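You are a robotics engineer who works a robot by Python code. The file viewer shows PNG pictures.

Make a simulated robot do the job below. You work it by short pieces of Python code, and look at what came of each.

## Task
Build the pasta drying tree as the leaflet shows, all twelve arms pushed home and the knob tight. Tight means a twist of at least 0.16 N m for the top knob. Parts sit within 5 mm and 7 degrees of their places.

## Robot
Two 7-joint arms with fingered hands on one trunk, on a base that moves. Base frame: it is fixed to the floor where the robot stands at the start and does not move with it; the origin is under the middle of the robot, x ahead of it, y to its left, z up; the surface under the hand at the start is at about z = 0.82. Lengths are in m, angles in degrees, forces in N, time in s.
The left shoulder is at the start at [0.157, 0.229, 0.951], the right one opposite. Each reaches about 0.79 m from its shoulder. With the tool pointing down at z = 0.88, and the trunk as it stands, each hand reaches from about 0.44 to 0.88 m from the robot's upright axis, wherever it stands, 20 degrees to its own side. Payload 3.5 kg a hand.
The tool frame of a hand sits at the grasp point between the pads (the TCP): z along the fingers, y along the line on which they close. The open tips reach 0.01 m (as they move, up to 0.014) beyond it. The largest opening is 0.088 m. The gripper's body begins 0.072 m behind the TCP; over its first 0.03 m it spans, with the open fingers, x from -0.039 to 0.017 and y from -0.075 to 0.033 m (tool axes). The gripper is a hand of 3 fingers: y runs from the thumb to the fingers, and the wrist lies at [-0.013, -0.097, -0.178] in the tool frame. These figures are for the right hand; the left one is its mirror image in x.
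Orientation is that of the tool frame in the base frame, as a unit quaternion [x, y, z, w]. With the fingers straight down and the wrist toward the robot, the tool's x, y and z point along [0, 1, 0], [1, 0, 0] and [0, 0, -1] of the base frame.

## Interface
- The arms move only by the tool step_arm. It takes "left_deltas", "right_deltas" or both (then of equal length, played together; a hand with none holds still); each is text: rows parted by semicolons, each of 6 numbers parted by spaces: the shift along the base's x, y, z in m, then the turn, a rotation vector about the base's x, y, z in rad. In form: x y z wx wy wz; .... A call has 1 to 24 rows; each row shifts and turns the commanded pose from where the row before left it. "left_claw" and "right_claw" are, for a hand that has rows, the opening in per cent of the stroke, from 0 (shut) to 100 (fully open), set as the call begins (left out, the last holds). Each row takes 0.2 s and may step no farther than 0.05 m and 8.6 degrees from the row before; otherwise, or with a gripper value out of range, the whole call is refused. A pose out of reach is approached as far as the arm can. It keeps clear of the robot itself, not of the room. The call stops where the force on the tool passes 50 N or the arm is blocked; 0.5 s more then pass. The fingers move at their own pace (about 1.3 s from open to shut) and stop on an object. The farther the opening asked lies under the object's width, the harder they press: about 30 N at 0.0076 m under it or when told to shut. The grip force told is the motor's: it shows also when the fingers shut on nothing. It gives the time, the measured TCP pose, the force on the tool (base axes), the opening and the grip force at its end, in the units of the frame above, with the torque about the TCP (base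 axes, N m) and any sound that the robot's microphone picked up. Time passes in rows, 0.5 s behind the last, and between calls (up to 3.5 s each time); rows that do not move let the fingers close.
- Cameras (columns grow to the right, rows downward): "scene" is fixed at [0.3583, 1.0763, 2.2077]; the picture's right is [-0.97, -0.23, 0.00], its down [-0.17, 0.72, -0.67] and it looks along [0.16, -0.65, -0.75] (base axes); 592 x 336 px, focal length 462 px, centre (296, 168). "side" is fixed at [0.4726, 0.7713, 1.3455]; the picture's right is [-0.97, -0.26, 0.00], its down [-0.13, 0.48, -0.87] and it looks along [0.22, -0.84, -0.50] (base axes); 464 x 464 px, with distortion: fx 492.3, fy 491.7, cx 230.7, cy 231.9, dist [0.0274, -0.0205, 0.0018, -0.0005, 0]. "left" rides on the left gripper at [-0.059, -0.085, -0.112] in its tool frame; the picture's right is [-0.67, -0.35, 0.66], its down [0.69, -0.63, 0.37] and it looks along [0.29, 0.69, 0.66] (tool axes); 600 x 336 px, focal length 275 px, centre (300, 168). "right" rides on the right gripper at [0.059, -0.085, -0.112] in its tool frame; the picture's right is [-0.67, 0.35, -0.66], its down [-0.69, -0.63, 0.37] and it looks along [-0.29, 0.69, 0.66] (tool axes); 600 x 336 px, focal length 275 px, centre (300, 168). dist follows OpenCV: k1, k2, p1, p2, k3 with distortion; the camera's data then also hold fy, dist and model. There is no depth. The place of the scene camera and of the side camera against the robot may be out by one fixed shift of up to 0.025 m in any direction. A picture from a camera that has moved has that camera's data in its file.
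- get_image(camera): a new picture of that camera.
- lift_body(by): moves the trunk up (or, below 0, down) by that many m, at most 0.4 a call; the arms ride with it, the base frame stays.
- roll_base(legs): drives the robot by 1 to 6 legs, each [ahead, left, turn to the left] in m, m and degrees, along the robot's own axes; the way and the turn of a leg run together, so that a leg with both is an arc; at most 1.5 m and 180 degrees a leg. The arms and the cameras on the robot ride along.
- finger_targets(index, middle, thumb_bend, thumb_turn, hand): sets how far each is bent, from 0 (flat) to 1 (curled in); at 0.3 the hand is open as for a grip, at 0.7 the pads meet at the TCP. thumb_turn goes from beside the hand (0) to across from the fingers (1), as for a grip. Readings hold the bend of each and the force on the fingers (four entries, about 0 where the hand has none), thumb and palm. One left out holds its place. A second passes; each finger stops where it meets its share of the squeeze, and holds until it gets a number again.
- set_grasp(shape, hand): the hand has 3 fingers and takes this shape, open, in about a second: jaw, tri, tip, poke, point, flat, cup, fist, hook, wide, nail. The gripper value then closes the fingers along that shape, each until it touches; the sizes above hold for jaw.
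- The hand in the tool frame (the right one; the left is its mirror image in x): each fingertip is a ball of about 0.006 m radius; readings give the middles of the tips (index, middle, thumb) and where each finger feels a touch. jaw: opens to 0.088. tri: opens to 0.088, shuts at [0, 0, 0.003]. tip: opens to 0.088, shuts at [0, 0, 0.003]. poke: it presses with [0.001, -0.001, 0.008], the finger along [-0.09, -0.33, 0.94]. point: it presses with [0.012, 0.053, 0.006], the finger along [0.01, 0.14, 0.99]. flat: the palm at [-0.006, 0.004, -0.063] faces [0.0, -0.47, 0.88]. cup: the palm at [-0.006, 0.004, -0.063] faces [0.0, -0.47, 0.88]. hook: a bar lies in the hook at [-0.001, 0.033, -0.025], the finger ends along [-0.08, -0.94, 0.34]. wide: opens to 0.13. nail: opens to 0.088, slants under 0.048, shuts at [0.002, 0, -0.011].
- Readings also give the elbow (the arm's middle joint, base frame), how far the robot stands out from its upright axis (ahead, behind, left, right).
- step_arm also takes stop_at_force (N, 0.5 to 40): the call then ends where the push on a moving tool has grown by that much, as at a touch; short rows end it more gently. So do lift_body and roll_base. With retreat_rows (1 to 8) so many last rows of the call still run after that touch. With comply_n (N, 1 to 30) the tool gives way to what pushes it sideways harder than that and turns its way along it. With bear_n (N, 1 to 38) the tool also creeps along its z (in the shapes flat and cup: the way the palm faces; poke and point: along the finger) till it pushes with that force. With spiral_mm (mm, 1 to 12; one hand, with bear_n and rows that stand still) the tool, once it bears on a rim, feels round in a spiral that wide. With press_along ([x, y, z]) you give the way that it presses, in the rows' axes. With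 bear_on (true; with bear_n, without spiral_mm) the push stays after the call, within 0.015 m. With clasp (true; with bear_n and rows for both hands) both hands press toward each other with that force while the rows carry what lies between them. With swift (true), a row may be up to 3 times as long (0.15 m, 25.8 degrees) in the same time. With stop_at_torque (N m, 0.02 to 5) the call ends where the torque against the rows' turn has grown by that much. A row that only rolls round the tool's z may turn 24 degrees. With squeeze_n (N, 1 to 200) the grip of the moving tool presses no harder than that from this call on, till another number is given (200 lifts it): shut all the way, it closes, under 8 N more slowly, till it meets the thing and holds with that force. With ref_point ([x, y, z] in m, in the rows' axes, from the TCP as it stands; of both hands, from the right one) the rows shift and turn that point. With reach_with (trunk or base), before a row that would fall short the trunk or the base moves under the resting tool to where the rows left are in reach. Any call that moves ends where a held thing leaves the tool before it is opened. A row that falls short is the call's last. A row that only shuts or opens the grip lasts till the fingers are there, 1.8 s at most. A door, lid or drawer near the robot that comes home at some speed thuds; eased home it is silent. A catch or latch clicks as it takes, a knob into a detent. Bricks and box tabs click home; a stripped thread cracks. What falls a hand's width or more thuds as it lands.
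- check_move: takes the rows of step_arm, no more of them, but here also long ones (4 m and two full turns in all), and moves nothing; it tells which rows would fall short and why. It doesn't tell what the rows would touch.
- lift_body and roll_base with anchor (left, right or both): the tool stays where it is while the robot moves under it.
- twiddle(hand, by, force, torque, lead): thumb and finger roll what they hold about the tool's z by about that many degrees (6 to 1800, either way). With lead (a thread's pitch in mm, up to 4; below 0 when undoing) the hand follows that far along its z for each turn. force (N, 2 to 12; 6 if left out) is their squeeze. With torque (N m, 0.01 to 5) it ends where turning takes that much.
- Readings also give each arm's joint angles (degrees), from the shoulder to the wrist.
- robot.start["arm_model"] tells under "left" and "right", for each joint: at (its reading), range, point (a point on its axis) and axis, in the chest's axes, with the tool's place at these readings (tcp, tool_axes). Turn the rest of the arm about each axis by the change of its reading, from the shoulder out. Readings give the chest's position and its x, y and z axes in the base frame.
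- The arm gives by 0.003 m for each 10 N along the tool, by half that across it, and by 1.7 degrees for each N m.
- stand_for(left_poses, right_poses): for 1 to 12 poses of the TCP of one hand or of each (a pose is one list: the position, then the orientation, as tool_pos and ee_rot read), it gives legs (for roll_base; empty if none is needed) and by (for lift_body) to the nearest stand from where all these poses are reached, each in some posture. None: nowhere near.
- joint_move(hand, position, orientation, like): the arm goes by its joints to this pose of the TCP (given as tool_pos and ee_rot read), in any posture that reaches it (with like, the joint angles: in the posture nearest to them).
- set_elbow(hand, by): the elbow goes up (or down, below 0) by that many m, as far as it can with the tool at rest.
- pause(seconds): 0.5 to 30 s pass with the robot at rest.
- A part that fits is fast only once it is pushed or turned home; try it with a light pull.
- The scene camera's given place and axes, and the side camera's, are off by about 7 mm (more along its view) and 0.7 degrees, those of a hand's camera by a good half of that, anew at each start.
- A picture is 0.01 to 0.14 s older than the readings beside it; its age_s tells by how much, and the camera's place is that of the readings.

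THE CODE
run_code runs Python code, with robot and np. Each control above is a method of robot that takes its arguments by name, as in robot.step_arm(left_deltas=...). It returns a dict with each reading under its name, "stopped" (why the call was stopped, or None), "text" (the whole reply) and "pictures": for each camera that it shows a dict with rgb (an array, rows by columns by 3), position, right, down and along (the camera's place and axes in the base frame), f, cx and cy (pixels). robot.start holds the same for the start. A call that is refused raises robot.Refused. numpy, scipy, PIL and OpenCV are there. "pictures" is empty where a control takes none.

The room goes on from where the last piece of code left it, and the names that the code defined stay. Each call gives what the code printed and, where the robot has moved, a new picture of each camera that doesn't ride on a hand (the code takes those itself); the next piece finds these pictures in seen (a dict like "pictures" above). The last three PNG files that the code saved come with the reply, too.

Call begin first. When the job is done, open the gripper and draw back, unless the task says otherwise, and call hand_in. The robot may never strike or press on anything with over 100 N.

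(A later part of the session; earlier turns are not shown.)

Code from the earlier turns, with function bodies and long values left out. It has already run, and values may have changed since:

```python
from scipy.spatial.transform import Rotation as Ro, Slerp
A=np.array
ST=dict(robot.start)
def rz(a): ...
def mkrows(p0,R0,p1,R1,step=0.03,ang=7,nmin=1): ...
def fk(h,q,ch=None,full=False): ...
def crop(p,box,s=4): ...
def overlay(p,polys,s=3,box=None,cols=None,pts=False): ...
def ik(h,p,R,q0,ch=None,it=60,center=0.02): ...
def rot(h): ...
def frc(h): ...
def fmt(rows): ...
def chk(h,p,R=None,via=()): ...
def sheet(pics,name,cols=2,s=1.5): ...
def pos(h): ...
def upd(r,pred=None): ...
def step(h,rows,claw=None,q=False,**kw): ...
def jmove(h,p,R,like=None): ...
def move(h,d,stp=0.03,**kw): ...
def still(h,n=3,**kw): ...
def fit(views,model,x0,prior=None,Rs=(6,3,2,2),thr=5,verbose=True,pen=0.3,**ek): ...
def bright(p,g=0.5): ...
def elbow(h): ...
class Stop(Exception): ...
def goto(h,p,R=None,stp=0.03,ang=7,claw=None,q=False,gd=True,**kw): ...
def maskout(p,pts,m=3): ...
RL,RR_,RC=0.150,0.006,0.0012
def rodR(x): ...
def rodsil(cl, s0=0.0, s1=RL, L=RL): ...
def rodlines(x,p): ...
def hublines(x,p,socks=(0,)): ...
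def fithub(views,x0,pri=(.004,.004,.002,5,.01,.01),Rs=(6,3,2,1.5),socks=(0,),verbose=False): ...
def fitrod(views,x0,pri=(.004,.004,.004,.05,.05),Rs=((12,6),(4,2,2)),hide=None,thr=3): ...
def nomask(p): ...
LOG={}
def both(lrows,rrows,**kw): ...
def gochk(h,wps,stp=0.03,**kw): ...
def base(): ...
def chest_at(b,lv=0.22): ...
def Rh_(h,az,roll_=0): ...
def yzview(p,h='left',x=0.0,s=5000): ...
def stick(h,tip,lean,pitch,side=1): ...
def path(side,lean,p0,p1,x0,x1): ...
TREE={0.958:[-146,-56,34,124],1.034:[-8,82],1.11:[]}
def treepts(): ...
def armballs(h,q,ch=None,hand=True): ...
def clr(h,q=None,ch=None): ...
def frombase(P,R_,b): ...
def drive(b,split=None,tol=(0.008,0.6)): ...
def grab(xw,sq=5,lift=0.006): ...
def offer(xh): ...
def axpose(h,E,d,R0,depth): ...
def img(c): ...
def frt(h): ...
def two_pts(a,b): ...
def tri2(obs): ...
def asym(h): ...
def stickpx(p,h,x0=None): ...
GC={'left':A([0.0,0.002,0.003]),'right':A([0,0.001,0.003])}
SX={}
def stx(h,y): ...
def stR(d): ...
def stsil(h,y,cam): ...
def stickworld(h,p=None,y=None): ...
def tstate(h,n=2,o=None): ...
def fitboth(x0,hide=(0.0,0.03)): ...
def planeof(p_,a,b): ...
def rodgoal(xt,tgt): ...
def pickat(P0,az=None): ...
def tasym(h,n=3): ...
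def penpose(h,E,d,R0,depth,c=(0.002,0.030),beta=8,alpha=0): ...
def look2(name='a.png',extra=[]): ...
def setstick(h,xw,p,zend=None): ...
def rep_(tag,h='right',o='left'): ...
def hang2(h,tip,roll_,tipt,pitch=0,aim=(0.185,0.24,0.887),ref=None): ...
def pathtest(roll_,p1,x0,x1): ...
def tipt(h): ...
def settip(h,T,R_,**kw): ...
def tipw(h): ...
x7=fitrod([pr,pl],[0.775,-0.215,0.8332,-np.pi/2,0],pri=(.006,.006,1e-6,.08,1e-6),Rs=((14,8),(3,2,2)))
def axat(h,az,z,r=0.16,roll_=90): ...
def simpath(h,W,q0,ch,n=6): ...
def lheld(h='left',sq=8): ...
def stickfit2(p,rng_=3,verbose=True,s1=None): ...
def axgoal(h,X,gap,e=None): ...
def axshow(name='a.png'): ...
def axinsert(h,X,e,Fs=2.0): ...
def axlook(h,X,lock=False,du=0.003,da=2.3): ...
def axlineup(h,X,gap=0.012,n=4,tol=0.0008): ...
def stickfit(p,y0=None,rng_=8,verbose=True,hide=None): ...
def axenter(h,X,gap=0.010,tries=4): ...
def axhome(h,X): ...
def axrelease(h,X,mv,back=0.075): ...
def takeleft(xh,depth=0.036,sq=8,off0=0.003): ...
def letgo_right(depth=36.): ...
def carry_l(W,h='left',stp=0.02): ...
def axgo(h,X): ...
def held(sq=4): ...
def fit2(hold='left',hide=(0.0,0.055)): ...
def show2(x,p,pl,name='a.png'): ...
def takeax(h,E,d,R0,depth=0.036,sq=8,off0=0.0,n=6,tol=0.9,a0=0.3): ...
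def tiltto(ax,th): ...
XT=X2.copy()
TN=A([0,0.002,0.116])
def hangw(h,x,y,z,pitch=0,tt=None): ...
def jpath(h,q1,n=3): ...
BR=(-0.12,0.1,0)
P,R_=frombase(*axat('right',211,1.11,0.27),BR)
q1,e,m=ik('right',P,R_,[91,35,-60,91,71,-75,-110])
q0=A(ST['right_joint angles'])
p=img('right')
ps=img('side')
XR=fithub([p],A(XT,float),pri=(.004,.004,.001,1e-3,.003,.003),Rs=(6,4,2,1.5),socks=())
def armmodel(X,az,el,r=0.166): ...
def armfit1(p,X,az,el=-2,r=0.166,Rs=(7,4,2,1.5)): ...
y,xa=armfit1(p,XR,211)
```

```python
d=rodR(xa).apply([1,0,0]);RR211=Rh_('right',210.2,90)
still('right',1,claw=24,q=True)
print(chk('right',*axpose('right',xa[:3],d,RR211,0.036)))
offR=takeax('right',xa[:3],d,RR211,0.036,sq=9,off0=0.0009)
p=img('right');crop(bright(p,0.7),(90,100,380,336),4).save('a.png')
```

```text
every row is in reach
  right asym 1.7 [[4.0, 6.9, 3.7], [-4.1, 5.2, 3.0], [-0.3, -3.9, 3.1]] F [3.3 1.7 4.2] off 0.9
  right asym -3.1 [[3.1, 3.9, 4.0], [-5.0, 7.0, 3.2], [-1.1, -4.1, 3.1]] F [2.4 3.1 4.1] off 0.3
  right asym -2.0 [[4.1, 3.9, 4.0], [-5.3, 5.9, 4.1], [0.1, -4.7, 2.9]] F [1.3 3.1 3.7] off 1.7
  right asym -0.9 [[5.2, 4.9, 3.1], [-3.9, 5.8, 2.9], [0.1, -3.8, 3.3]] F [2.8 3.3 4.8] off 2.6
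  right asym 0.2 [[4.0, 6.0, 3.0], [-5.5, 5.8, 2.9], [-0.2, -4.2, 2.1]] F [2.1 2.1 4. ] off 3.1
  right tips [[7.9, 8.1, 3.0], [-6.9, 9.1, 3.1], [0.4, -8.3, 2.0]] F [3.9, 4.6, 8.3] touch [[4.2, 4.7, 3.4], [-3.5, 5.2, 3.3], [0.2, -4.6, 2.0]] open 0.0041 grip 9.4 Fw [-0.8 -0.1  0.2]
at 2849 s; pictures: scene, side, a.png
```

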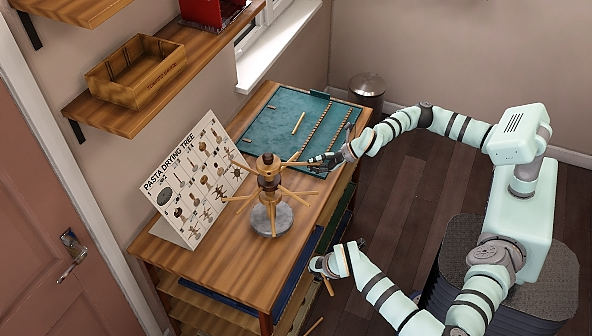

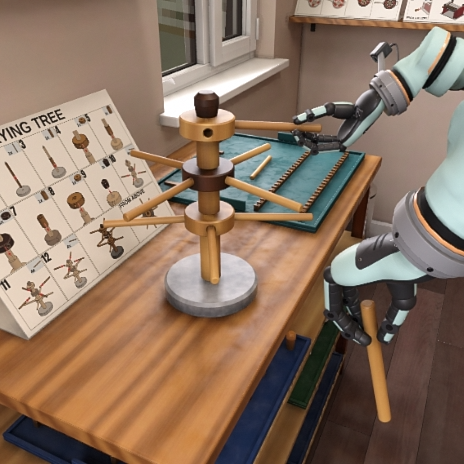

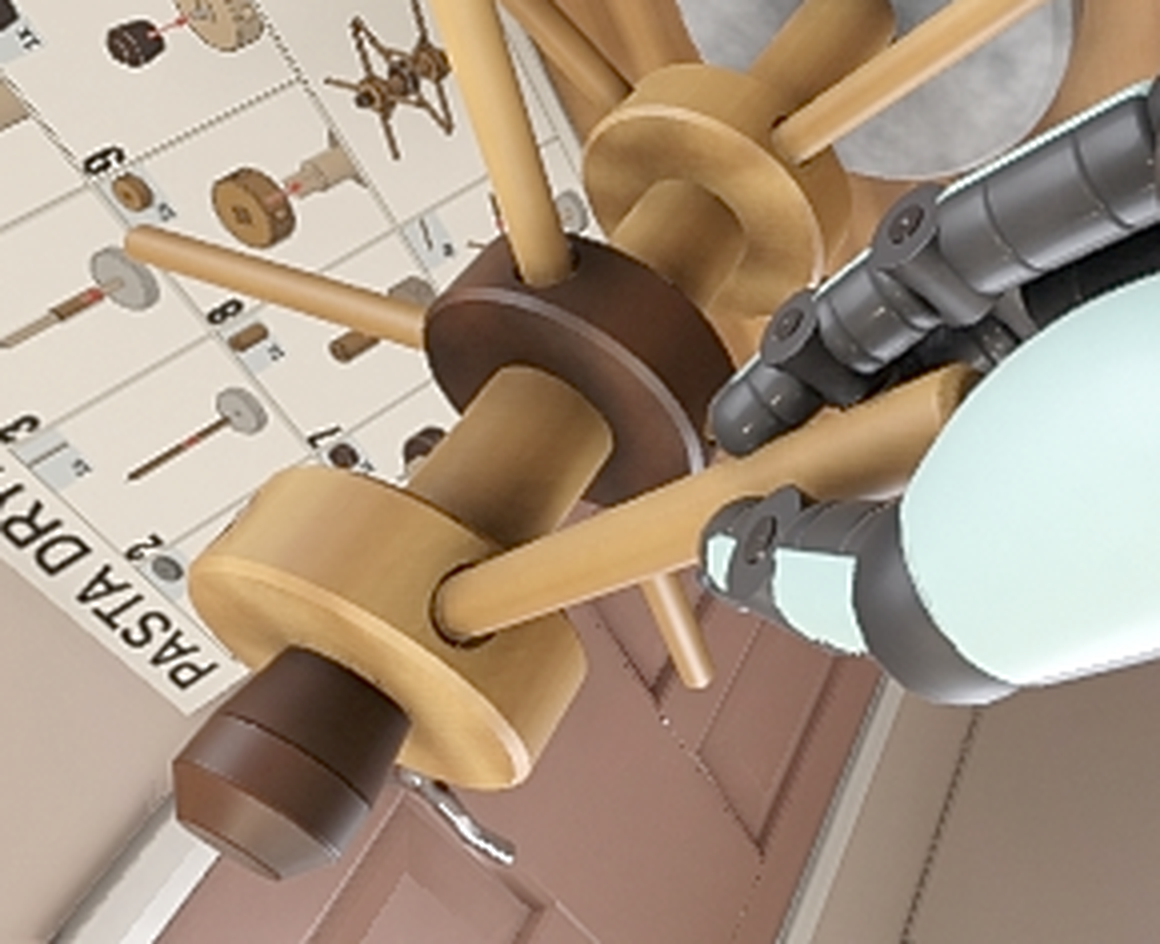

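```python
dO=rz(210.3).apply([1,0,0])
r=step('right',[[0,0,0.001,0,0,0]]*2+[np.r_[dO*0.003,0,0,0]]*12+[np.r_[dO*0.01,0,0,0]]*3,stop_at_force=2.5);frt('right')
GC['right']=A([0.001,0.002,0.003]);SX['right']=A([0,0,36.])
p=img('right');stickfit(p,rng_=7);stickfit2(p);ps=img('side');xs=stickworld('right',p)
sheet([overlay(bright(p,0.7),rodlines(xs,p),3,box=(60,100,380,336),cols=['red']),overlay(ps,rodlines(xs,ps),4,box=(170,60,410,230),cols=['red'])],'a.png',s=1)
```

```text
right t=2853 pos [0.4818 0.1221 1.1091] ypr [  36.3   87.3 -173.4] F [-0.5 -0.4 -0.8] T [0.01 0.02 0.01] open 0.0034 grip 9.0 q [88, 42, -59, 105, 68, -77, -100] | stops so far: 1
  right tips [[6.2, 7.0, 3.1], [-7.1, 7.8, 3.6], [0.4, -8.3, 2.0]] F [6.4, 5.0, 9.0] touch [[5.5, 5.1, 2.2], [-4.0, 5.9, 4.1], [0.2, -4.4, 3.9]] open 0.0034 grip 9.0 Fw [-0.5 -0.4 -0.8]
  stick right tilt x,y -0.1 -1.8 tip [  0.8  -1.7 116.9] score 8.2
  stick right tilt 0.1 -0.6 gy 0.0 tip [  1.1  -1.2 117. ]
at 2853 s; pictures: scene, side, a.png
```

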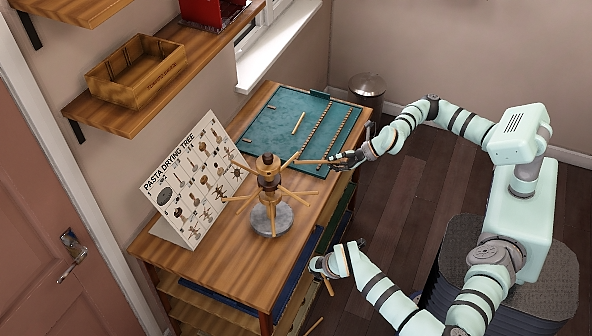

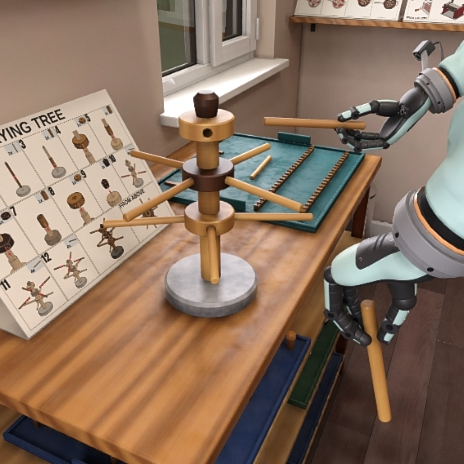

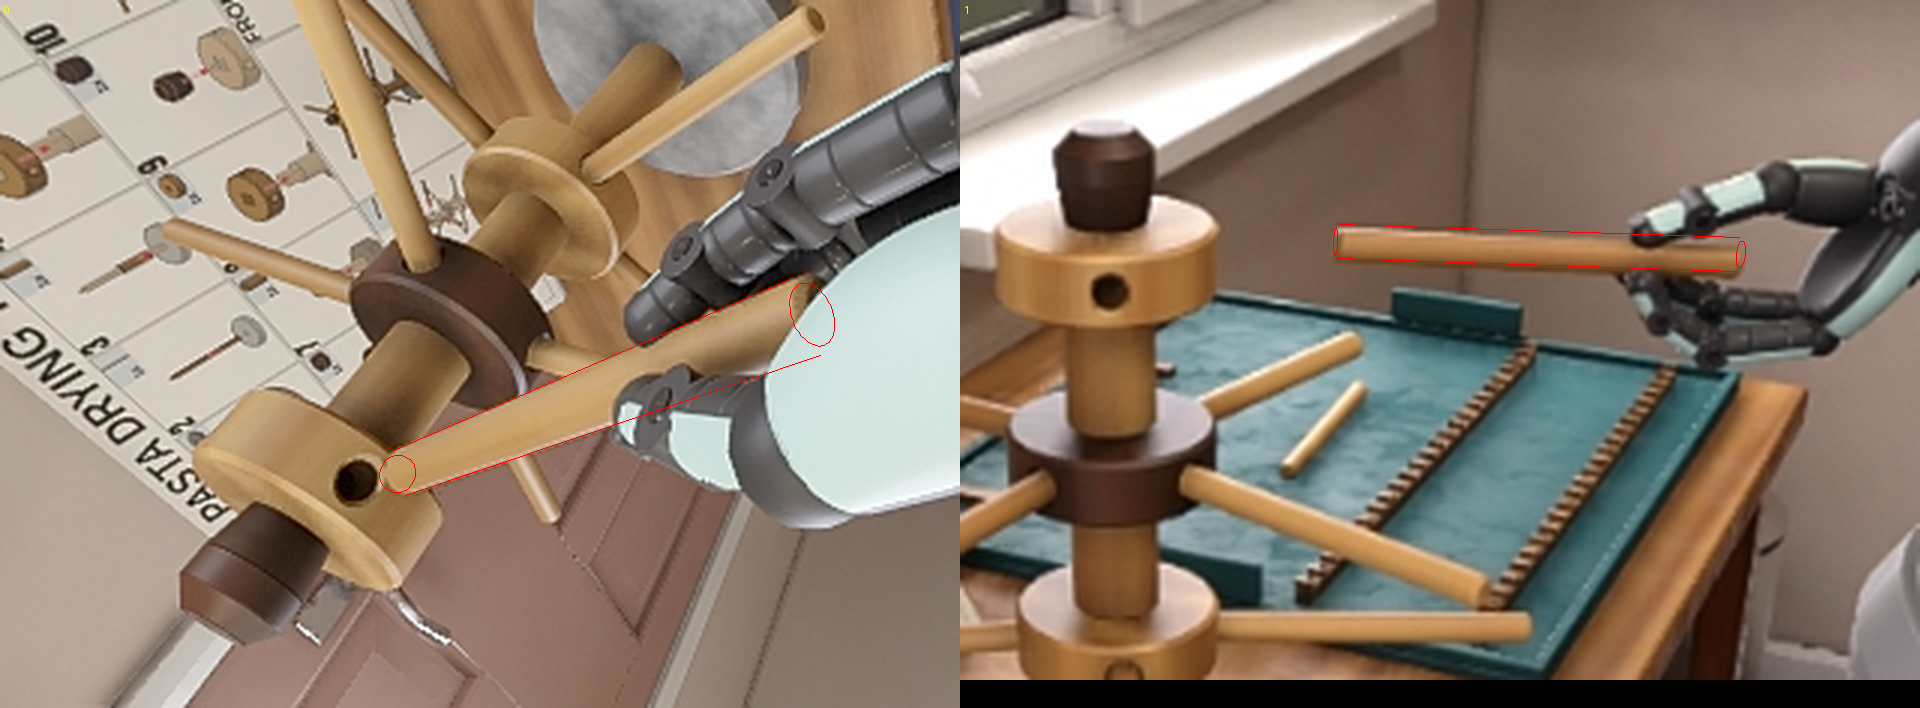

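```python
TREE[1.11]=[]
goto('right',pos('right')+dO*0.07,stp=0.015,q=True)
drive((-0.13,-0.30,0),tol=(0.015,1))
P,R_=hangw('right',0.52,0.2,0.93)
q1,e,m=ik('right',P,R_,[86,65,-57,105,106,-96,91]);print(P,q1.round(),e,m)
q0=A(ST['right_joint angles'])
for t in np.linspace(0,1,7):
    q=q0+(q1-q0)*t;p_,M_=fk('right',q);print(p_.round(2),(p_+M_@TN).round(2),clr('right',q))
print(pos('left'),tipw('left'))
```

```text
base [-0.136 -0.305 -0.2  ]  []
[ 0.4    -0.5222  1.0437] [ 81.  72. -53. 105. 107. -92.  81.] 7.870344806547878e-06 38.697233702552666
[ 0.4  -0.32  1.11] [ 0.5  -0.26  1.12] (np.float64(0.464), np.float64(0.255))
[ 0.42 -0.37  1.09] [ 0.54 -0.36  1.08] (np.float64(0.476), np.float64(0.245))
[ 0.43 -0.42  1.07] [ 0.53 -0.44  1.03] (np.float64(0.486), np.float64(0.24))
[ 0.42 -0.46  1.05] [ 0.5  -0.51  0.98] (np.float64(0.498), np.float64(0.238))
[ 0.41 -0.49  1.04] [ 0.45 -0.53  0.94] (np.float64(0.518), np.float64(0.238))
[ 0.4  -0.51  1.04] [ 0.4  -0.53  0.92] (np.float64(0.549), np.float64(0.24))
[ 0.4  -0.52  1.04] [ 0.38 -0.51  0.93] (np.float64(0.59), np.float64(0.241))
[0.3398 0.0758 1.0431] [0.317  0.0591 0.9306]
at 2857 s; pictures: scene, side
```

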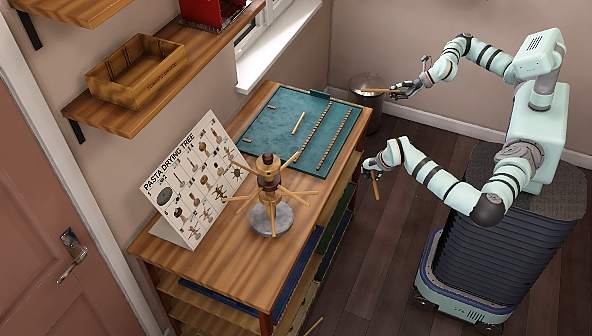

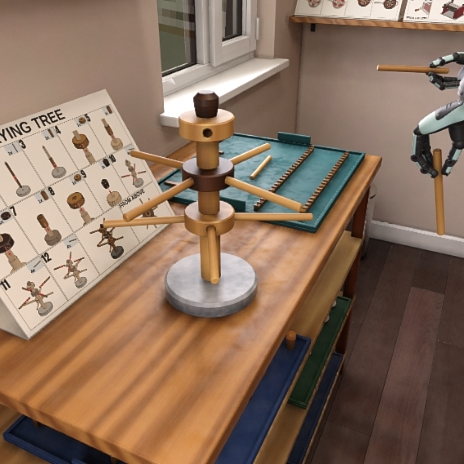

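```python
jpath('right',q1,4);stickfit(img('right'),rng_=7);frt('right')
gochk('left',[hangw('left',0.58,0.115,0.90)],stp=0.025);gochk('right',[hangw('right',0.58,0.115,0.90)],stp=0.025)
print(A(ST['left_joint angles']).round(),A(ST['right_joint angles']).round(),elbow('left'),elbow('right'))
BX=(0.16,-0.29,0)
for h in('left','right'): print(h,clr(h,ch=chest_at(BX)))
print(RC,RR_,RL)
```

```text
right t=2858 pos [ 0.4262 -0.3949  1.0811] ypr [104.8  54.1 -67.5] F [-0.  -0.3  0. ] T [ 0.01 -0.02  0.01] open 0.0024 grip 9.4 q [85, 55, -57, 119, 80, -88, -46] | stops so far: 1
right t=2860 pos [ 0.4212 -0.4608  1.0526] ypr [ 78.3  24.3 -46.1] F [-0.6  0.3  0. ] T [ 0.03 -0.03 -0.01] open 0.0024 grip 8.9 q [83, 61, -55, 114, 89, -89, -3] | stops so far: 1
right t=2861 pos [ 0.4052 -0.4999  1.0389] ypr [ 42.8   7.3 -19.4] F [ 0.3 -0.9  0. ] T [-0.03  0.03 -0.02] open 0.0024 grip 9.0 q [82, 67, -55, 110, 98, -90, 39] | stops so far: 1
right t=2862 pos [ 0.3996 -0.526   1.0446] ypr [1.5 9.  8. ] F [-0.7  0.6 -0.6] T [ 0.01 -0.01  0.01] open 0.0021 grip 8.5 q [81, 73, -54, 106, 107, -91, 82] | stops so far: 1
  stick right tilt x,y -0.9 0.1 tip [ -0.9   0.3 117. ] score 10.1
  right tips [[6.8, 7.8, 4.6], [-6.6, 9.0, 3.7], [-0.3, -7.7, 3.5]] F [6.0, 5.1, 8.1] touch [[4.2, 4.9, 3.3], [-4.8, 6.2, 2.5], [0.2, -4.7, 3.2]] open 0.0021 grip 8.5 Fw [-0.7  0.6 -0.6]
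[ 87.  53. -60.  90.  99. -92.  85.] [ 87.  53. -60.  90. 100. -92.  85.] [0.2093 0.0742 1.1626] [ 0.2045 -0.6895  1.1586]
left (np.float64(0.094), np.float64(0.21))
right (np.float64(0.417), np.float64(0.21))
0.0012 0.006 0.15
at 2866 s; pictures: scene, side
```

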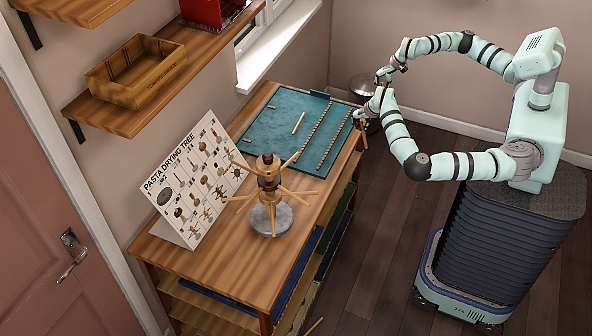

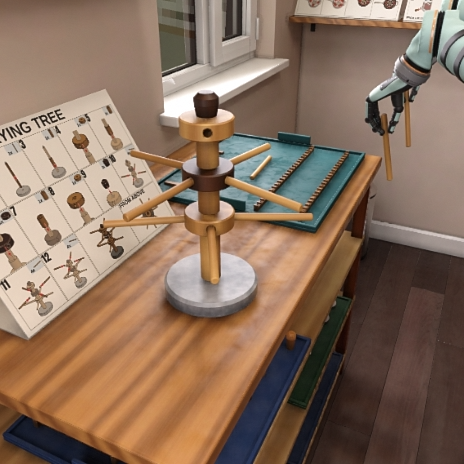

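```python
drive(BX,tol=(0.01,1))
def bothto(L_,R__,stp=0.01,ang=3,nmin=1,tail=0,**kw):
    n=max(nmin,len(mkrows(pos('left'),rot('left'),*L_,stp,ang)),len(mkrows(pos('right'),rot('right'),*R__,stp,ang)))
    rl=mkrows(pos('left'),rot('left'),*L_,1,90,nmin=n);rr=mkrows(pos('right'),rot('right'),*R__,1,90,nmin=n)
    rl=list(rl)+[np.zeros(6)]*tail;rr=list(rr)+[np.zeros(6)]*tail
    for i in range(0,len(rl),24):
        r=both(rl[i:i+24],rr[i:i+24],**kw)
        if r['stopped'] or 'short' in r['text']: print(r['text'].split('\n')[0][:300],r['stopped']);return r
    return r
def chk2(Ws):
    rl=[];rr=[];cur=((pos('left'),rot('left')),(pos('right'),rot('right')))
    for w in Ws:
        n=max(len(mkrows(*cur[0],*w[0],0.12,20)),len(mkrows(*cur[1],*w[1],0.12,20)))
        rl+=list(mkrows(*cur[0],*w[0],1,90,nmin=n));rr+=list(mkrows(*cur[1],*w[1],1,90,nmin=n));cur=w
    return robot.check_move(left_deltas=fmt(rl),right_deltas=fmt(rr))['text'].split('\n')[0]
def rodframe(xr):
    """centre, a (to the robot's left), f (forward)"""
    d=rodR(xr).apply([1,0,0]);C=xr[:3]+d*RL/2;d[2]=0;d/=np.linalg.norm(d);l=rz(base()[2]).apply([0,1,0]);a=d*np.sign(d@l);return C,a,np.cross(a,[0,0,1])
def stickpose(h,T,f,lam=10,bet=9):
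    s=1 if h=='left' else -1;a=np.cross([0,0,1],f);dv=-a*s*np.tan(np.radians(lam))-f*np.tan(np.radians(bet))-A([0,0,1.]);dv/=np.linalg.norm(dv)
    R_=Ro.align_vectors([dv,f],[stx(h,SX[h])[1],[0,1,0]],weights=[np.inf,1])[0];return A(T)-R_.apply(tipt(h)),R_
def tipgoal(h,xr,gap,dz,lam=10,bet=9):
    """dz: height of the tip's centre over the rod's axis"""
    s=1 if h=='left' else -1;C,a,f=rodframe(xr);return stickpose(h,C+a*s*(RL/2+0.0057+gap)+[0,0,dz],f,lam,bet)
def meas3(xr,free=False,Rs=(6,4,2,1.5),verbose=True,rng_=3):
    V={h:img(h) for h in('left','right')}
    for h in V: stickfit2(V[h],rng_=rng_,verbose=False)
    S0={h:stickworld(h,V[h]) for h in V};views=[nomask(V['left']),nomask(V['right'])]
    # first the lying rod alone
    xr=fitrod(views,xr,pri=(.006,.006,.006 if free else 1e-6,.06,.06 if free else 1e-6),Rs=((Rs[0]+3,Rs[0]),(3,2)),hide=None)
    def rods(y):
        out={'rod':xr+y[:5]}
        for k,h in enumerate(('left','right')):
            b=S0[h][:3];t=b+rodR(S0[h]).apply([RL,0,0])+y[5+6*k:8+6*k];out[h]=two_pts(t,b+y[8+6*k:11+6*k])
        return out
    loc={}
    for p in views:
        L_=[]
        for nm,x in rods(np.zeros(20)).items():
            P,T=rodsil(rodR(x).inv().apply(p['position']-x[:3]));e=(P[:,0]<0.002)|(P[:,0]>RL-0.002)
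            k=~e&(P[:,0]<0.085) if nm!='rod' else ~e
            if nm!='rod': e=P[:,0]<0.002
            L_.append((nm,np.r_[P[k],P[e],P[e]],np.r_[T[k],T[e],T[e]]))
        loc[p['cam']]=L_
    def m(y,p):
        R3=rods(y);PP=[];TT=[]
        for nm,P,T in loc[p['cam']]: R_=rodR(R3[nm]);PP.append(R3[nm][:3]+R_.apply(P));TT.append(R_.apply(T))
        PP=np.concatenate(PP);Q=Ro.from_rotvec(y[17:20]*(0.5 if p['cam']=='left' else -0.5))
        return p['position']+Q.apply(PP-p['position']),np.concatenate(TT)
    pri=[.003,.003,.003,.02,.01 if free else 1e-5]+[.002]*12+[0.01]*3
    y=fit(views,m,np.zeros(20),prior=pri,Rs=Rs[1:],verbose=False,thr=2.5);R3=rods(y);xr2=R3['rod'];C,a,f=rodframe(xr2);dd=rodR(xr2).apply([1,0,0]);dd*=np.sign(dd@a);E={}
    for h,s in(('left',1),('right',-1)):
        v=R3[h][:3]-(C+dd*s*RL/2);u=rodR(R3[h]).apply([1,0,0]);E[h]=A([s*v@a-0.0057,v@f,v[2]])
        if verbose: print('  %-5s gap %.1f fwd %.1f up %.1f'%(h,*(E[h]*1000)),'lean in %.1f back %.1f'%(np.degrees(np.arctan2(s*u@a,u[2])),np.degrees(np.arctan2(u@f,u[2]))),'tilt',SX[h][:2].round(1),'ff',[ST[h+'_finger forces'][i] for i in(0,1,4)])
    if verbose: print('  rod centre',C.round(4),'az %.1f el %.1f'%tuple(np.degrees(xr2[3:])),'camrot',np.degrees(y[17:]).round(2))
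    LOG['m3']=(V,R3,y[17:20]);return xr2,E
def show3(name='a.png',s=3,lines=True):
    V,R3,w=LOG['m3'];I=[]
    for h in V:
        p=V[h];Q=Ro.from_rotvec(w*(0.5 if h=='left' else -0.5));L_=[p['position']+Q.apply(l-p['position']) for x in R3.values() for l in rodlines(x,p)] if lines else []
        I.append(overlay(bright(p,0.7),L_,s,box=(290,96,600,336) if h=='left' else (0,96,310,336),cols=['red']))
    sheet(I,name,s=1)
for h in('left','right'): stickfit2(img(h))
W=(tipgoal('left',x7,0.015,0.015),tipgoal('right',x7,0.015,0.015));print(chk2([W]))
r=bothto(*W,stp=0.012,stop_at_force=2.5)
xr,E=meas3(x7);show3()
```

```text
base [ 0.161 -0.289  0.2  ]  []
  stick left tilt -2.1 -2.7 gy 3.3 tip [ -5.2  -2.1 115.8]
  stick right tilt -1.2 -1.4 gy -0.2 tip [ -1.5  -3.  116.9]
every row is in reach
  left  gap 16.4 fwd -1.5 up 21.8 lean in 9.2 back 8.3 tilt [-1.8 -2.4] ff [5.7, 4.0, 5.1]
  right gap 15.7 fwd -0.8 up 12.7 lean in 10.0 back 9.8 tilt [-1.6 -1.5] ff [5.9, 5.4, 8.0]
  rod centre [ 0.7764 -0.2892  0.831 ] az -85.8 el 0.0 camrot [-0.17 -0.01 -0.05]
at 2872 s; pictures: scene, side, a.png
```

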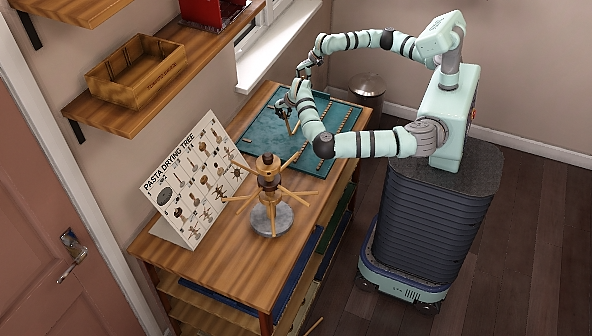

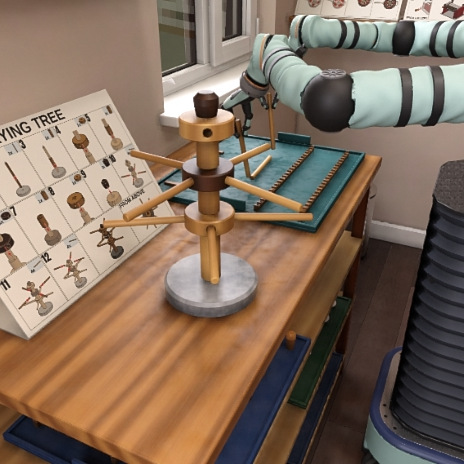

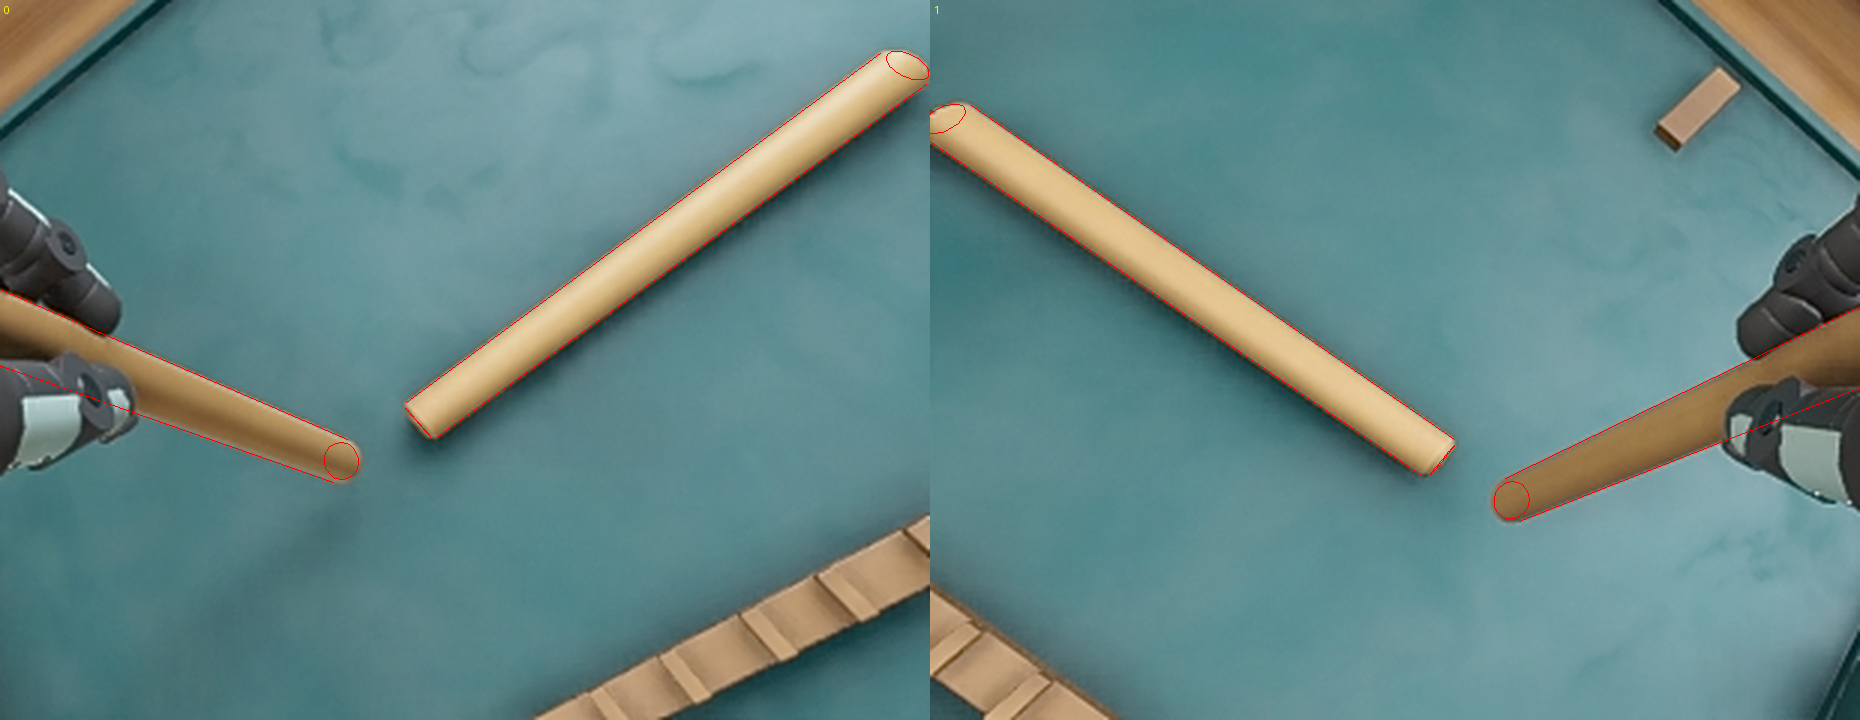

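```python
V=LOG['m3'][0]
sheet([overlay(bright(V['left'],0.55),rodlines(stickworld('left',V['left']),V['left']),6,box=(240,160,390,270),cols=['red']),overlay(bright(V['right'],0.55),rodlines(stickworld('right',V['right']),V['right']),6,box=(210,160,360,270),cols=['red'])],'a.png',s=1)
for k in range(4):
    still('left',3,claw=0,squeeze_n=9+k*0.5,q=True);frt('left')
stickfit2(img('left'))
```

```text
left tips [[-8.2, 6.8, 3.5], [7.1, 6.8, 2.5], [-0.6, -8.6, 3.0]] F [5.8, 4.0, 5.2] touch [[-5.4, 5.4, 3.3], [5.0, 5.4, 3.1], [-0.9, -4.9, 3.1]] open 0.0018 grip 6.0 Fw [ 0.2  0.4 -0.4]
  left tips [[-8.2, 6.8, 3.5], [7.1, 6.8, 2.5], [-1.1, -8.8, 2.8]] F [5.8, 4.0, 5.5] touch [[-4.8, 4.9, 2.8], [5.3, 4.8, 2.8], [-1.3, -3.3, 3.0]] open 0.0031 grip 6.2 Fw [ 0.7  0.1 -0.5]
  left tips [[-8.2, 6.8, 3.5], [7.1, 6.8, 2.5], [-1.1, -8.8, 2.8]] F [5.8, 4.1, 5.4] touch [[-4.3, 5.2, 3.1], [4.4, 4.9, 2.6], [-1.2, -3.9, 2.8]] open 0.0031 grip 7.0 Fw [-0.1 -0.4  0.6]
  left tips [[-8.2, 6.8, 3.5], [7.1, 6.8, 2.5], [-1.1, -8.8, 2.8]] F [5.8, 4.1, 5.5] touch [[-5.8, 4.9, 2.6], [5.1, 5.1, 3.0], [-1.0, -3.6, 3.1]] open 0.0031 grip 7.5 Fw [-0.6 -0.1  0. ]
  stick left tilt -1.8 -3.6 gy 3.4 tip [ -4.6  -3.6 115.8]
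at 2875 s; pictures: scene, side, a.png
```

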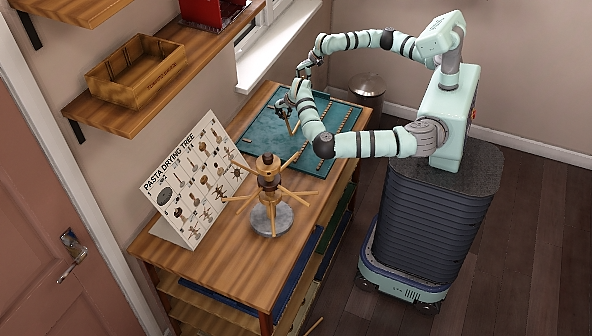

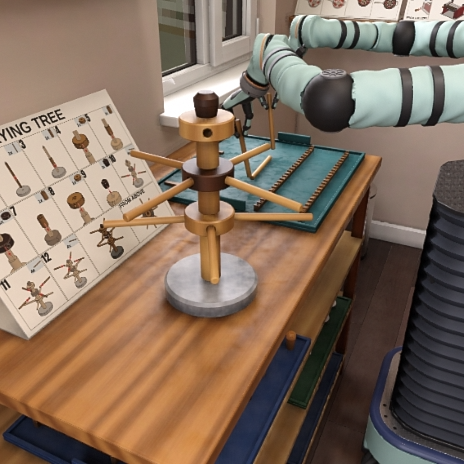

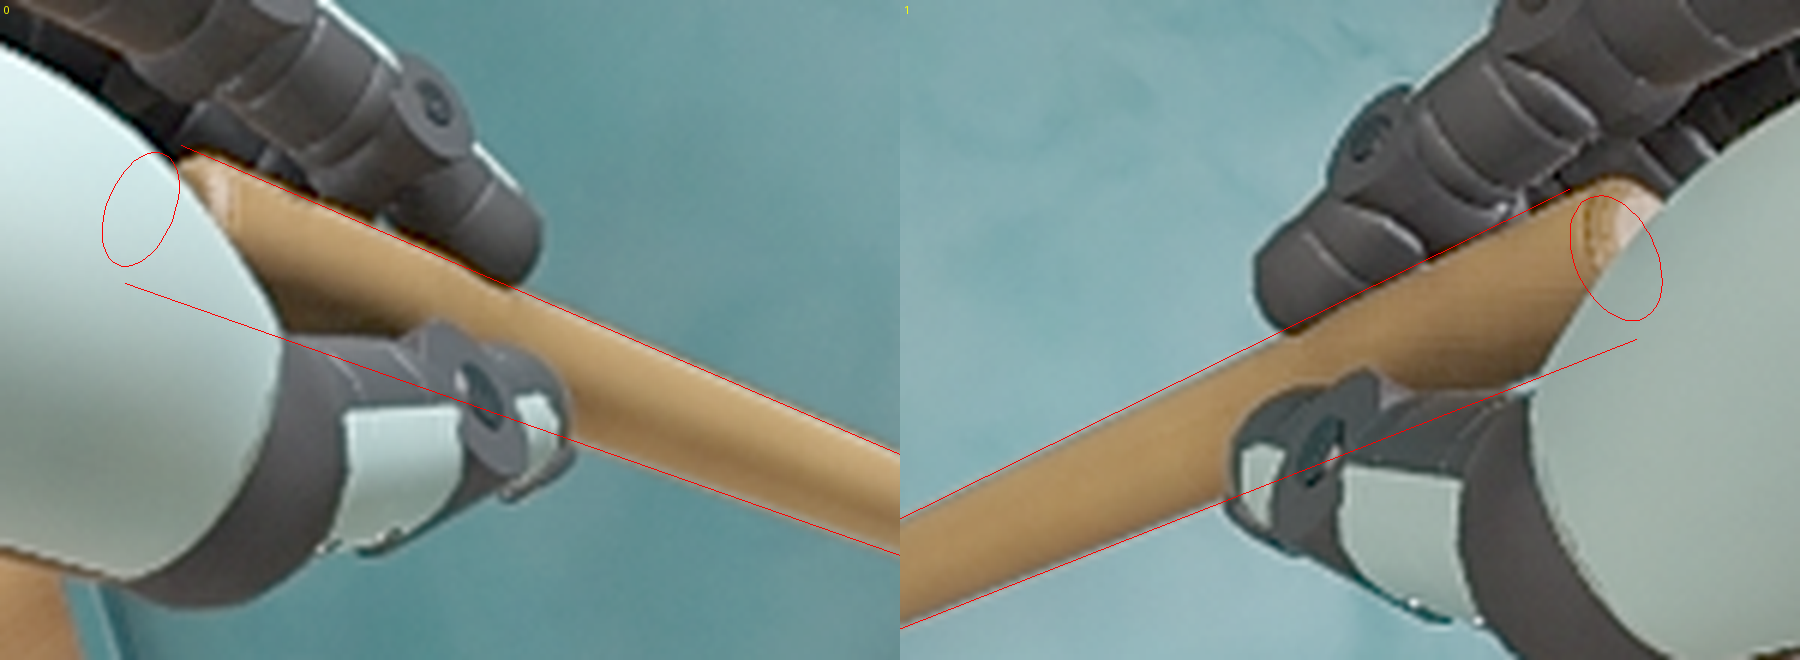

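```python
still('left',1,claw=0,squeeze_n=9,q=True)
def touchdown(h,pre=0.012,mx=0.016,F=1.3,up=0.0015):
    if pre>0:
        r=move(h,[0,0,-pre],stp=0.003,stop_at_force=2,q=True)
        if r['stopped']: raise Stop('early touch')
    for k in range(3):
        r=step(h,[[0,0,-0.0006,0,0,0]]*min(24,int(mx/0.0006)),stop_at_force=F,q=True);z=tipw(h)[2];f1=frc(h).copy()
        upd(robot.pause(seconds=1.0));f2=frc(h)
        print(' ',h,'tip z %.4f'%z,'F',f1.round(1),f2.round(1),'stopped' if r['stopped'] else '')
        if r['stopped']: break
        mx=0.005
    step(h,[[0,0,up/2,0,0,0]]*2+[np.zeros(6)]*3,q=True);print('   lifted F',frc(h).round(1),'tip z %.4f'%tipw(h)[2]);return z
zl=touchdown('left');zr=touchdown('right')
xr,E=meas3(x7);show3()
```

```text
left t=2879 pos [ 0.781  -0.1702  0.9437] ypr [ 2.8  6.  -7.7] F [0.4 1.2 1.5] T [-0.01 -0.   -0.05] open 0.0030 grip 6.3 q [81, 46, -63, 85, 84, -84, 87] STOPPED: stopped in row 13 (left hand): the force on the tool changed by as much as was asked; the commanded pose now lies on the row's line, as far along as the tool got | stops so far: 1
  left tip z 0.8306 F [0.4 1.2 1.5] [-0.3 -0.3  1.1] stopped
   lifted F [-0.5 -0.2  0.6] tip z 0.8322
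right t=2887 pos [ 0.8002 -0.403   0.9429] ypr [ 5.1  7.2 11. ] F [ 0.2 -0.7 -0.8] T [-0.02  0.01 -0.03] open 0.0038 grip 9.0 q [79, 45, -58, 77, 88, -78, 71] STOPPED: stopped in row 19 (right hand): the force on the tool changed by as much as was asked; the commanded pose now lies on the row's line, as far along as the tool got | stops so far: 1
  right tip z 0.8291 F [ 0.2 -0.7 -0.8] [-0.6 -0.6  0.6] stopped
   lifted F [ 0.1 -0.5  0.1] tip z 0.8307
  left  gap 18.3 fwd -3.9 up 7.1 lean in 8.9 back 9.5 tilt [-1.8 -3.8] ff [5.8, 4.2, 5.5]
  right gap 14.2 fwd 1.8 up -1.9 lean in 11.2 back 8.7 tilt [-0.4 -0.1] ff [5.0, 4.5, 7.6]
  rod centre [ 0.7757 -0.2888  0.8297] az -85.9 el 0.0 camrot [-0.47 -0.17 -0.22]
at 2889 s; pictures: scene, side, a.png
```

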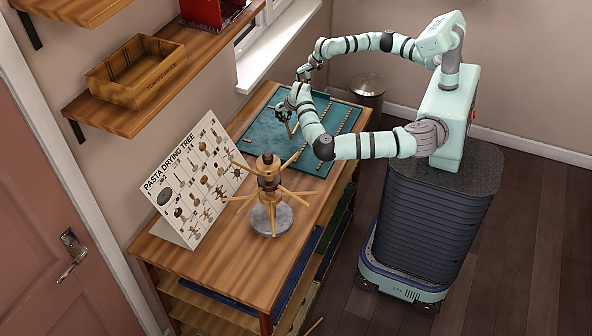

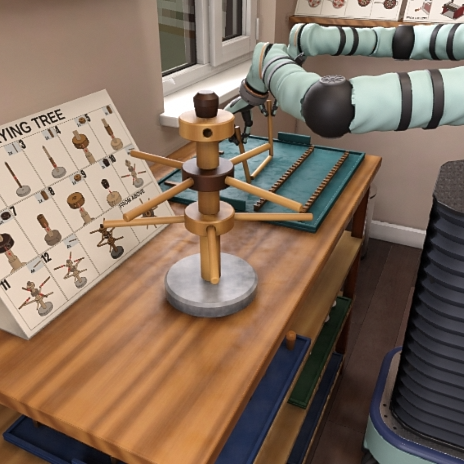

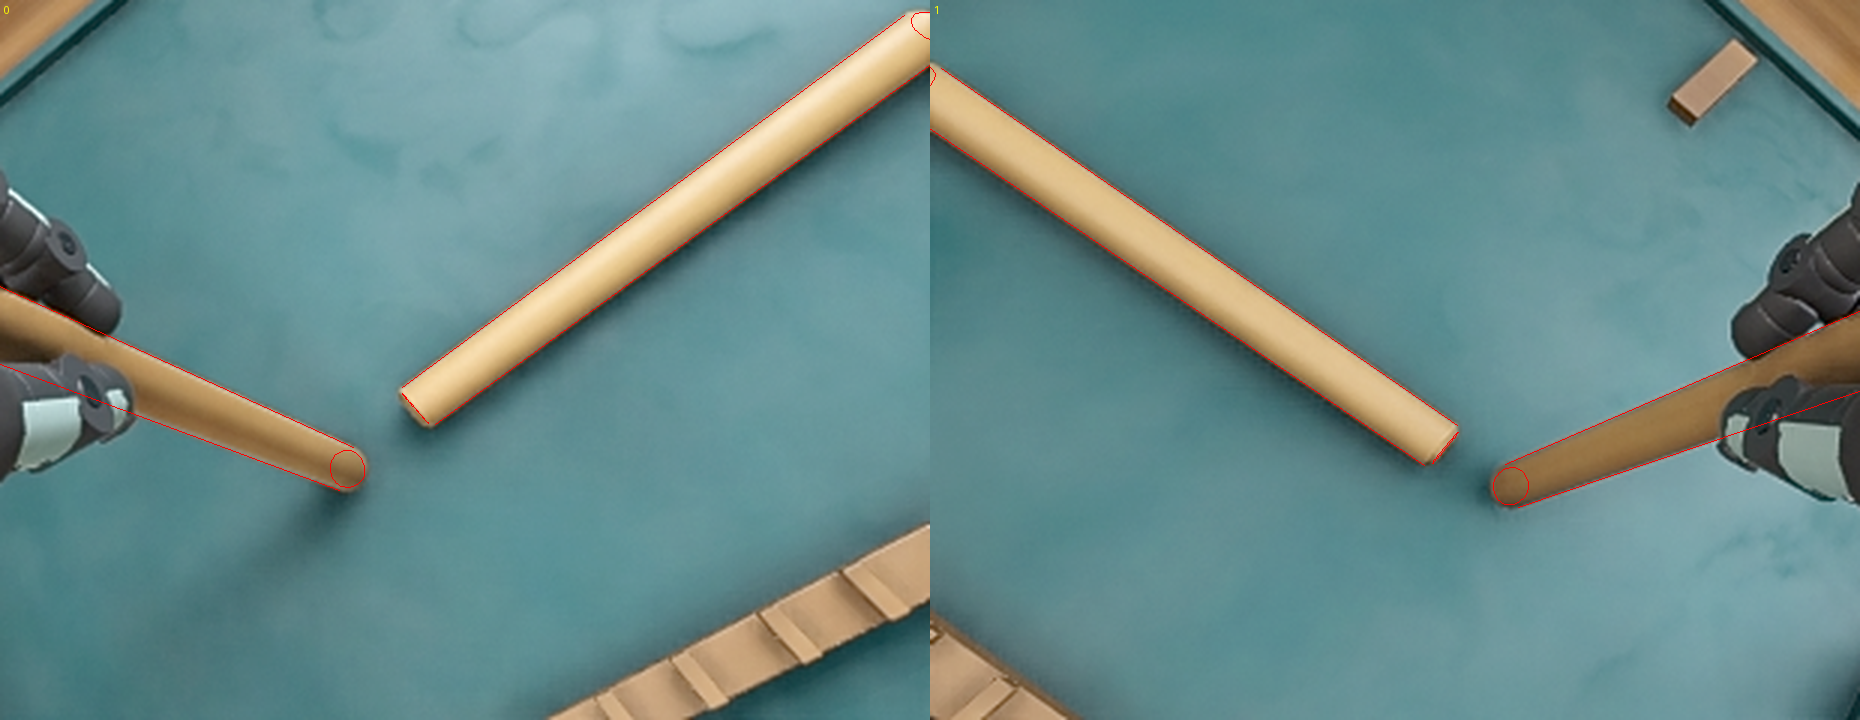

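```python
def touch2(h,n=8,dz=0.0008,F=1.3,up=0.0015):
    upd(robot.pause(seconds=1.5));F0=frc(h)[2];o=[]
    for k in range(n):
        step(h,[[0,0,-dz,0,0,0]]+[np.zeros(6)]*7,q=True);f=frc(h)[2]-F0;o.append((round(tipw(h)[2],4),round(f,1)))
        if f>F: break
    print(' ',h,o);z=tipw(h)[2]+max(f,0)*0.0004
    goto(h,pos(h)+[0,0,z+up-tipw(h)[2]],stp=0.001,q=True);return z
zl=touch2('left');zr=touch2('right');print(zl,zr)
```

```text
left [(np.float64(0.8314), np.float64(-0.1)), (np.float64(0.8304), np.float64(0.0)), (np.float64(0.83), np.float64(3.1))]
  right [(np.float64(0.8303), np.float64(-0.3)), (np.float64(0.83), np.float64(-0.3)), (np.float64(0.8285), np.float64(0.4)), (np.float64(0.8282), np.float64(2.0))]
0.8311963598108738 0.828995010352309
at 2906 s; pictures: scene, side
```

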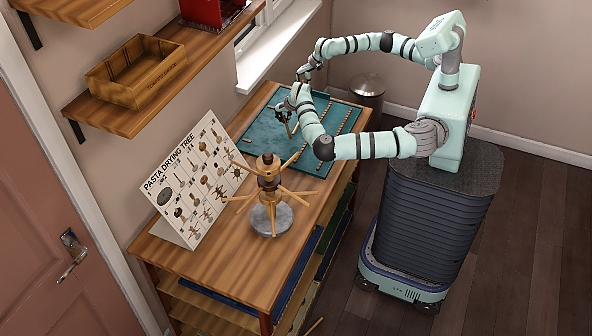

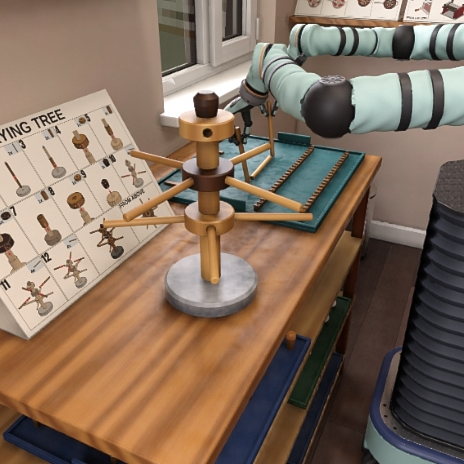

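```python
SX['left'][2]-=2.3;SX['right'][2]-=0.4
ZT={'left':0.8282,'right':0.8282}   # tip-centre height at touch
def meas2(xr,lift_=0.0,verbose=True,rng_=3,Rs=((7,4),(3,2))):
    V={h:img(h) for h in('left','right')};E={};XR={}
    for h,s in(('left',1),('right',-1)):
        p=V[h];stickfit2(p,rng_=rng_,verbose=False);xs=stickworld(h,p);T=xs[:3]+rodR(xs).apply([RL,0,0]);u=-rodR(xs).apply([1,0,0])
        x0=A(xr,float).copy();x0[2]=ZT[h]+0.005+lift_;x0[4]=0
        x=fitrod([maskout(nomask(p),np.concatenate(rodlines(xs,p)),1)],x0,pri=(.006,.006,1e-6,.06,1e-6),Rs=Rs);XR[h]=x;C,a,f=rodframe(x);v=T-(C+a*s*RL/2);E[h]=A([s*v@a-0.0057,v@f,v[2]])
        if verbose: print('  %-5s gap %.1f fwd %.1f up %.1f'%(h,*(E[h]*1000)),'lean in %.1f back %.1f'%(np.degrees(np.arctan2(s*u@a,u[2])),np.degrees(np.arctan2(u@f,u[2]))),'tilt',SX[h][:2].round(1),'ff',[ST[h+'_finger forces'][i] for i in(0,1,4)],'rod',C.round(4),'%.1f'%np.degrees(x[3]))
    LOG['m2']=(V,XR,{h:stickworld(h,V[h]) for h in V});return 0.5*(XR['left']+XR['right']),E
def show22(name='a.png',s=3,lines=True):
    V,XR,XS=LOG['m2']
    sheet([overlay(bright(V[h],0.7),rodlines(XR[h],V[h])+rodlines(XS[h],V[h]) if lines else [],s,box=(290,76,600,316) if h=='left' else (0,76,310,316),cols=['red']) for h in V],name,s=1)
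def centre2(xr,gap=0.002,up=-0.0035,n=4,tol=0.0009):
    for k in range(n):
        xr,E=meas2(xr);C,a,f=rodframe(xr)
        if all(abs(e[0]-gap)<0.0015 and abs(e[1])<tol and abs(e[2]-up)<0.0012 for e in E.values()) or k==n-1: break
        W=[(pos(h)+0.85*(a*s*(gap-E[h][0])-f*E[h][1])+[0,0,up-E[h][2]],rot(h)) for h,s in(('left',1),('right',-1))]
        bothto(*W,stp=0.003,nmin=2,tail=1)
    return xr,E
def loadposes(xr,th):
    C,a,f=rodframe(xr);W=[]
    for h,s in(('left',1),('right',-1)):
        R0_=rot(h);G=pos(h)+R0_.apply(GC[h]);dv=R0_.apply(stx(h,SX[h])[1]);ax=np.cross(dv,-s*a);ax/=np.linalg.norm(ax)
        R_=Ro.from_rotvec(ax*np.radians(th))*R0_;W.append((G-R_.apply(GC[h]),R_))
    return W
def load(xr,th):
    bothto(*loadposes(xr,th),stp=0.003,ang=1.0,tail=2)
    SX['left'][0]+=th;SX['right'][0]-=th
xr,E=centre2(x7);show22()
```

```text
left  gap 16.8 fwd 2.0 up -3.4 lean in 10.4 back 7.4 tilt [-2.7 -1.2] ff [5.4, 3.7, 5.3] rod [ 0.7755 -0.2903  0.8332] -86.0
  right gap 14.8 fwd -1.1 up -3.4 lean in 10.0 back 8.5 tilt [-1.  -1.1] ff [5.3, 5.4, 7.7] rod [ 0.7752 -0.2887  0.8332] -85.8
  left  gap -0.3 fwd 1.0 up -3.0 lean in 12.2 back 7.5 tilt [-4.5 -1. ] ff [7.2, 6.7, 5.4] rod [ 0.7758 -0.2895  0.8332] -85.8
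  right gap 3.9 fwd -0.8 up -4.2 lean in 10.1 back 8.4 tilt [-1. -1.] ff [5.3, 5.4, 7.9] rod [ 0.7757 -0.2885  0.8332] -85.8
  left  gap 0.3 fwd 1.1 up -3.5 lean in 12.4 back 7.5 tilt [-4.6 -1.1] ff [7.2, 6.5, 5.3] rod [ 0.7748 -0.2893  0.8332] -85.9
  right gap 2.6 fwd 0.4 up -3.7 lean in 10.1 back 8.5 tilt [-1.  -1.1] ff [5.3, 5.3, 7.8] rod [ 0.7752 -0.2883  0.8332] -85.8
  left  gap 1.5 fwd 0.8 up -3.3 lean in 12.4 back 7.5 tilt [-4.7 -1.1] ff [7.2, 6.5, 5.4] rod [ 0.7744 -0.2897  0.8332] -85.9
  right gap 0.6 fwd 0.6 up -3.7 lean in 10.1 back 8.4 tilt [-0.9 -1. ] ff [5.3, 5.3, 7.8] rod [ 0.7746 -0.2895  0.8332] -85.8
at 2909 s; pictures: scene, side, a.png
```

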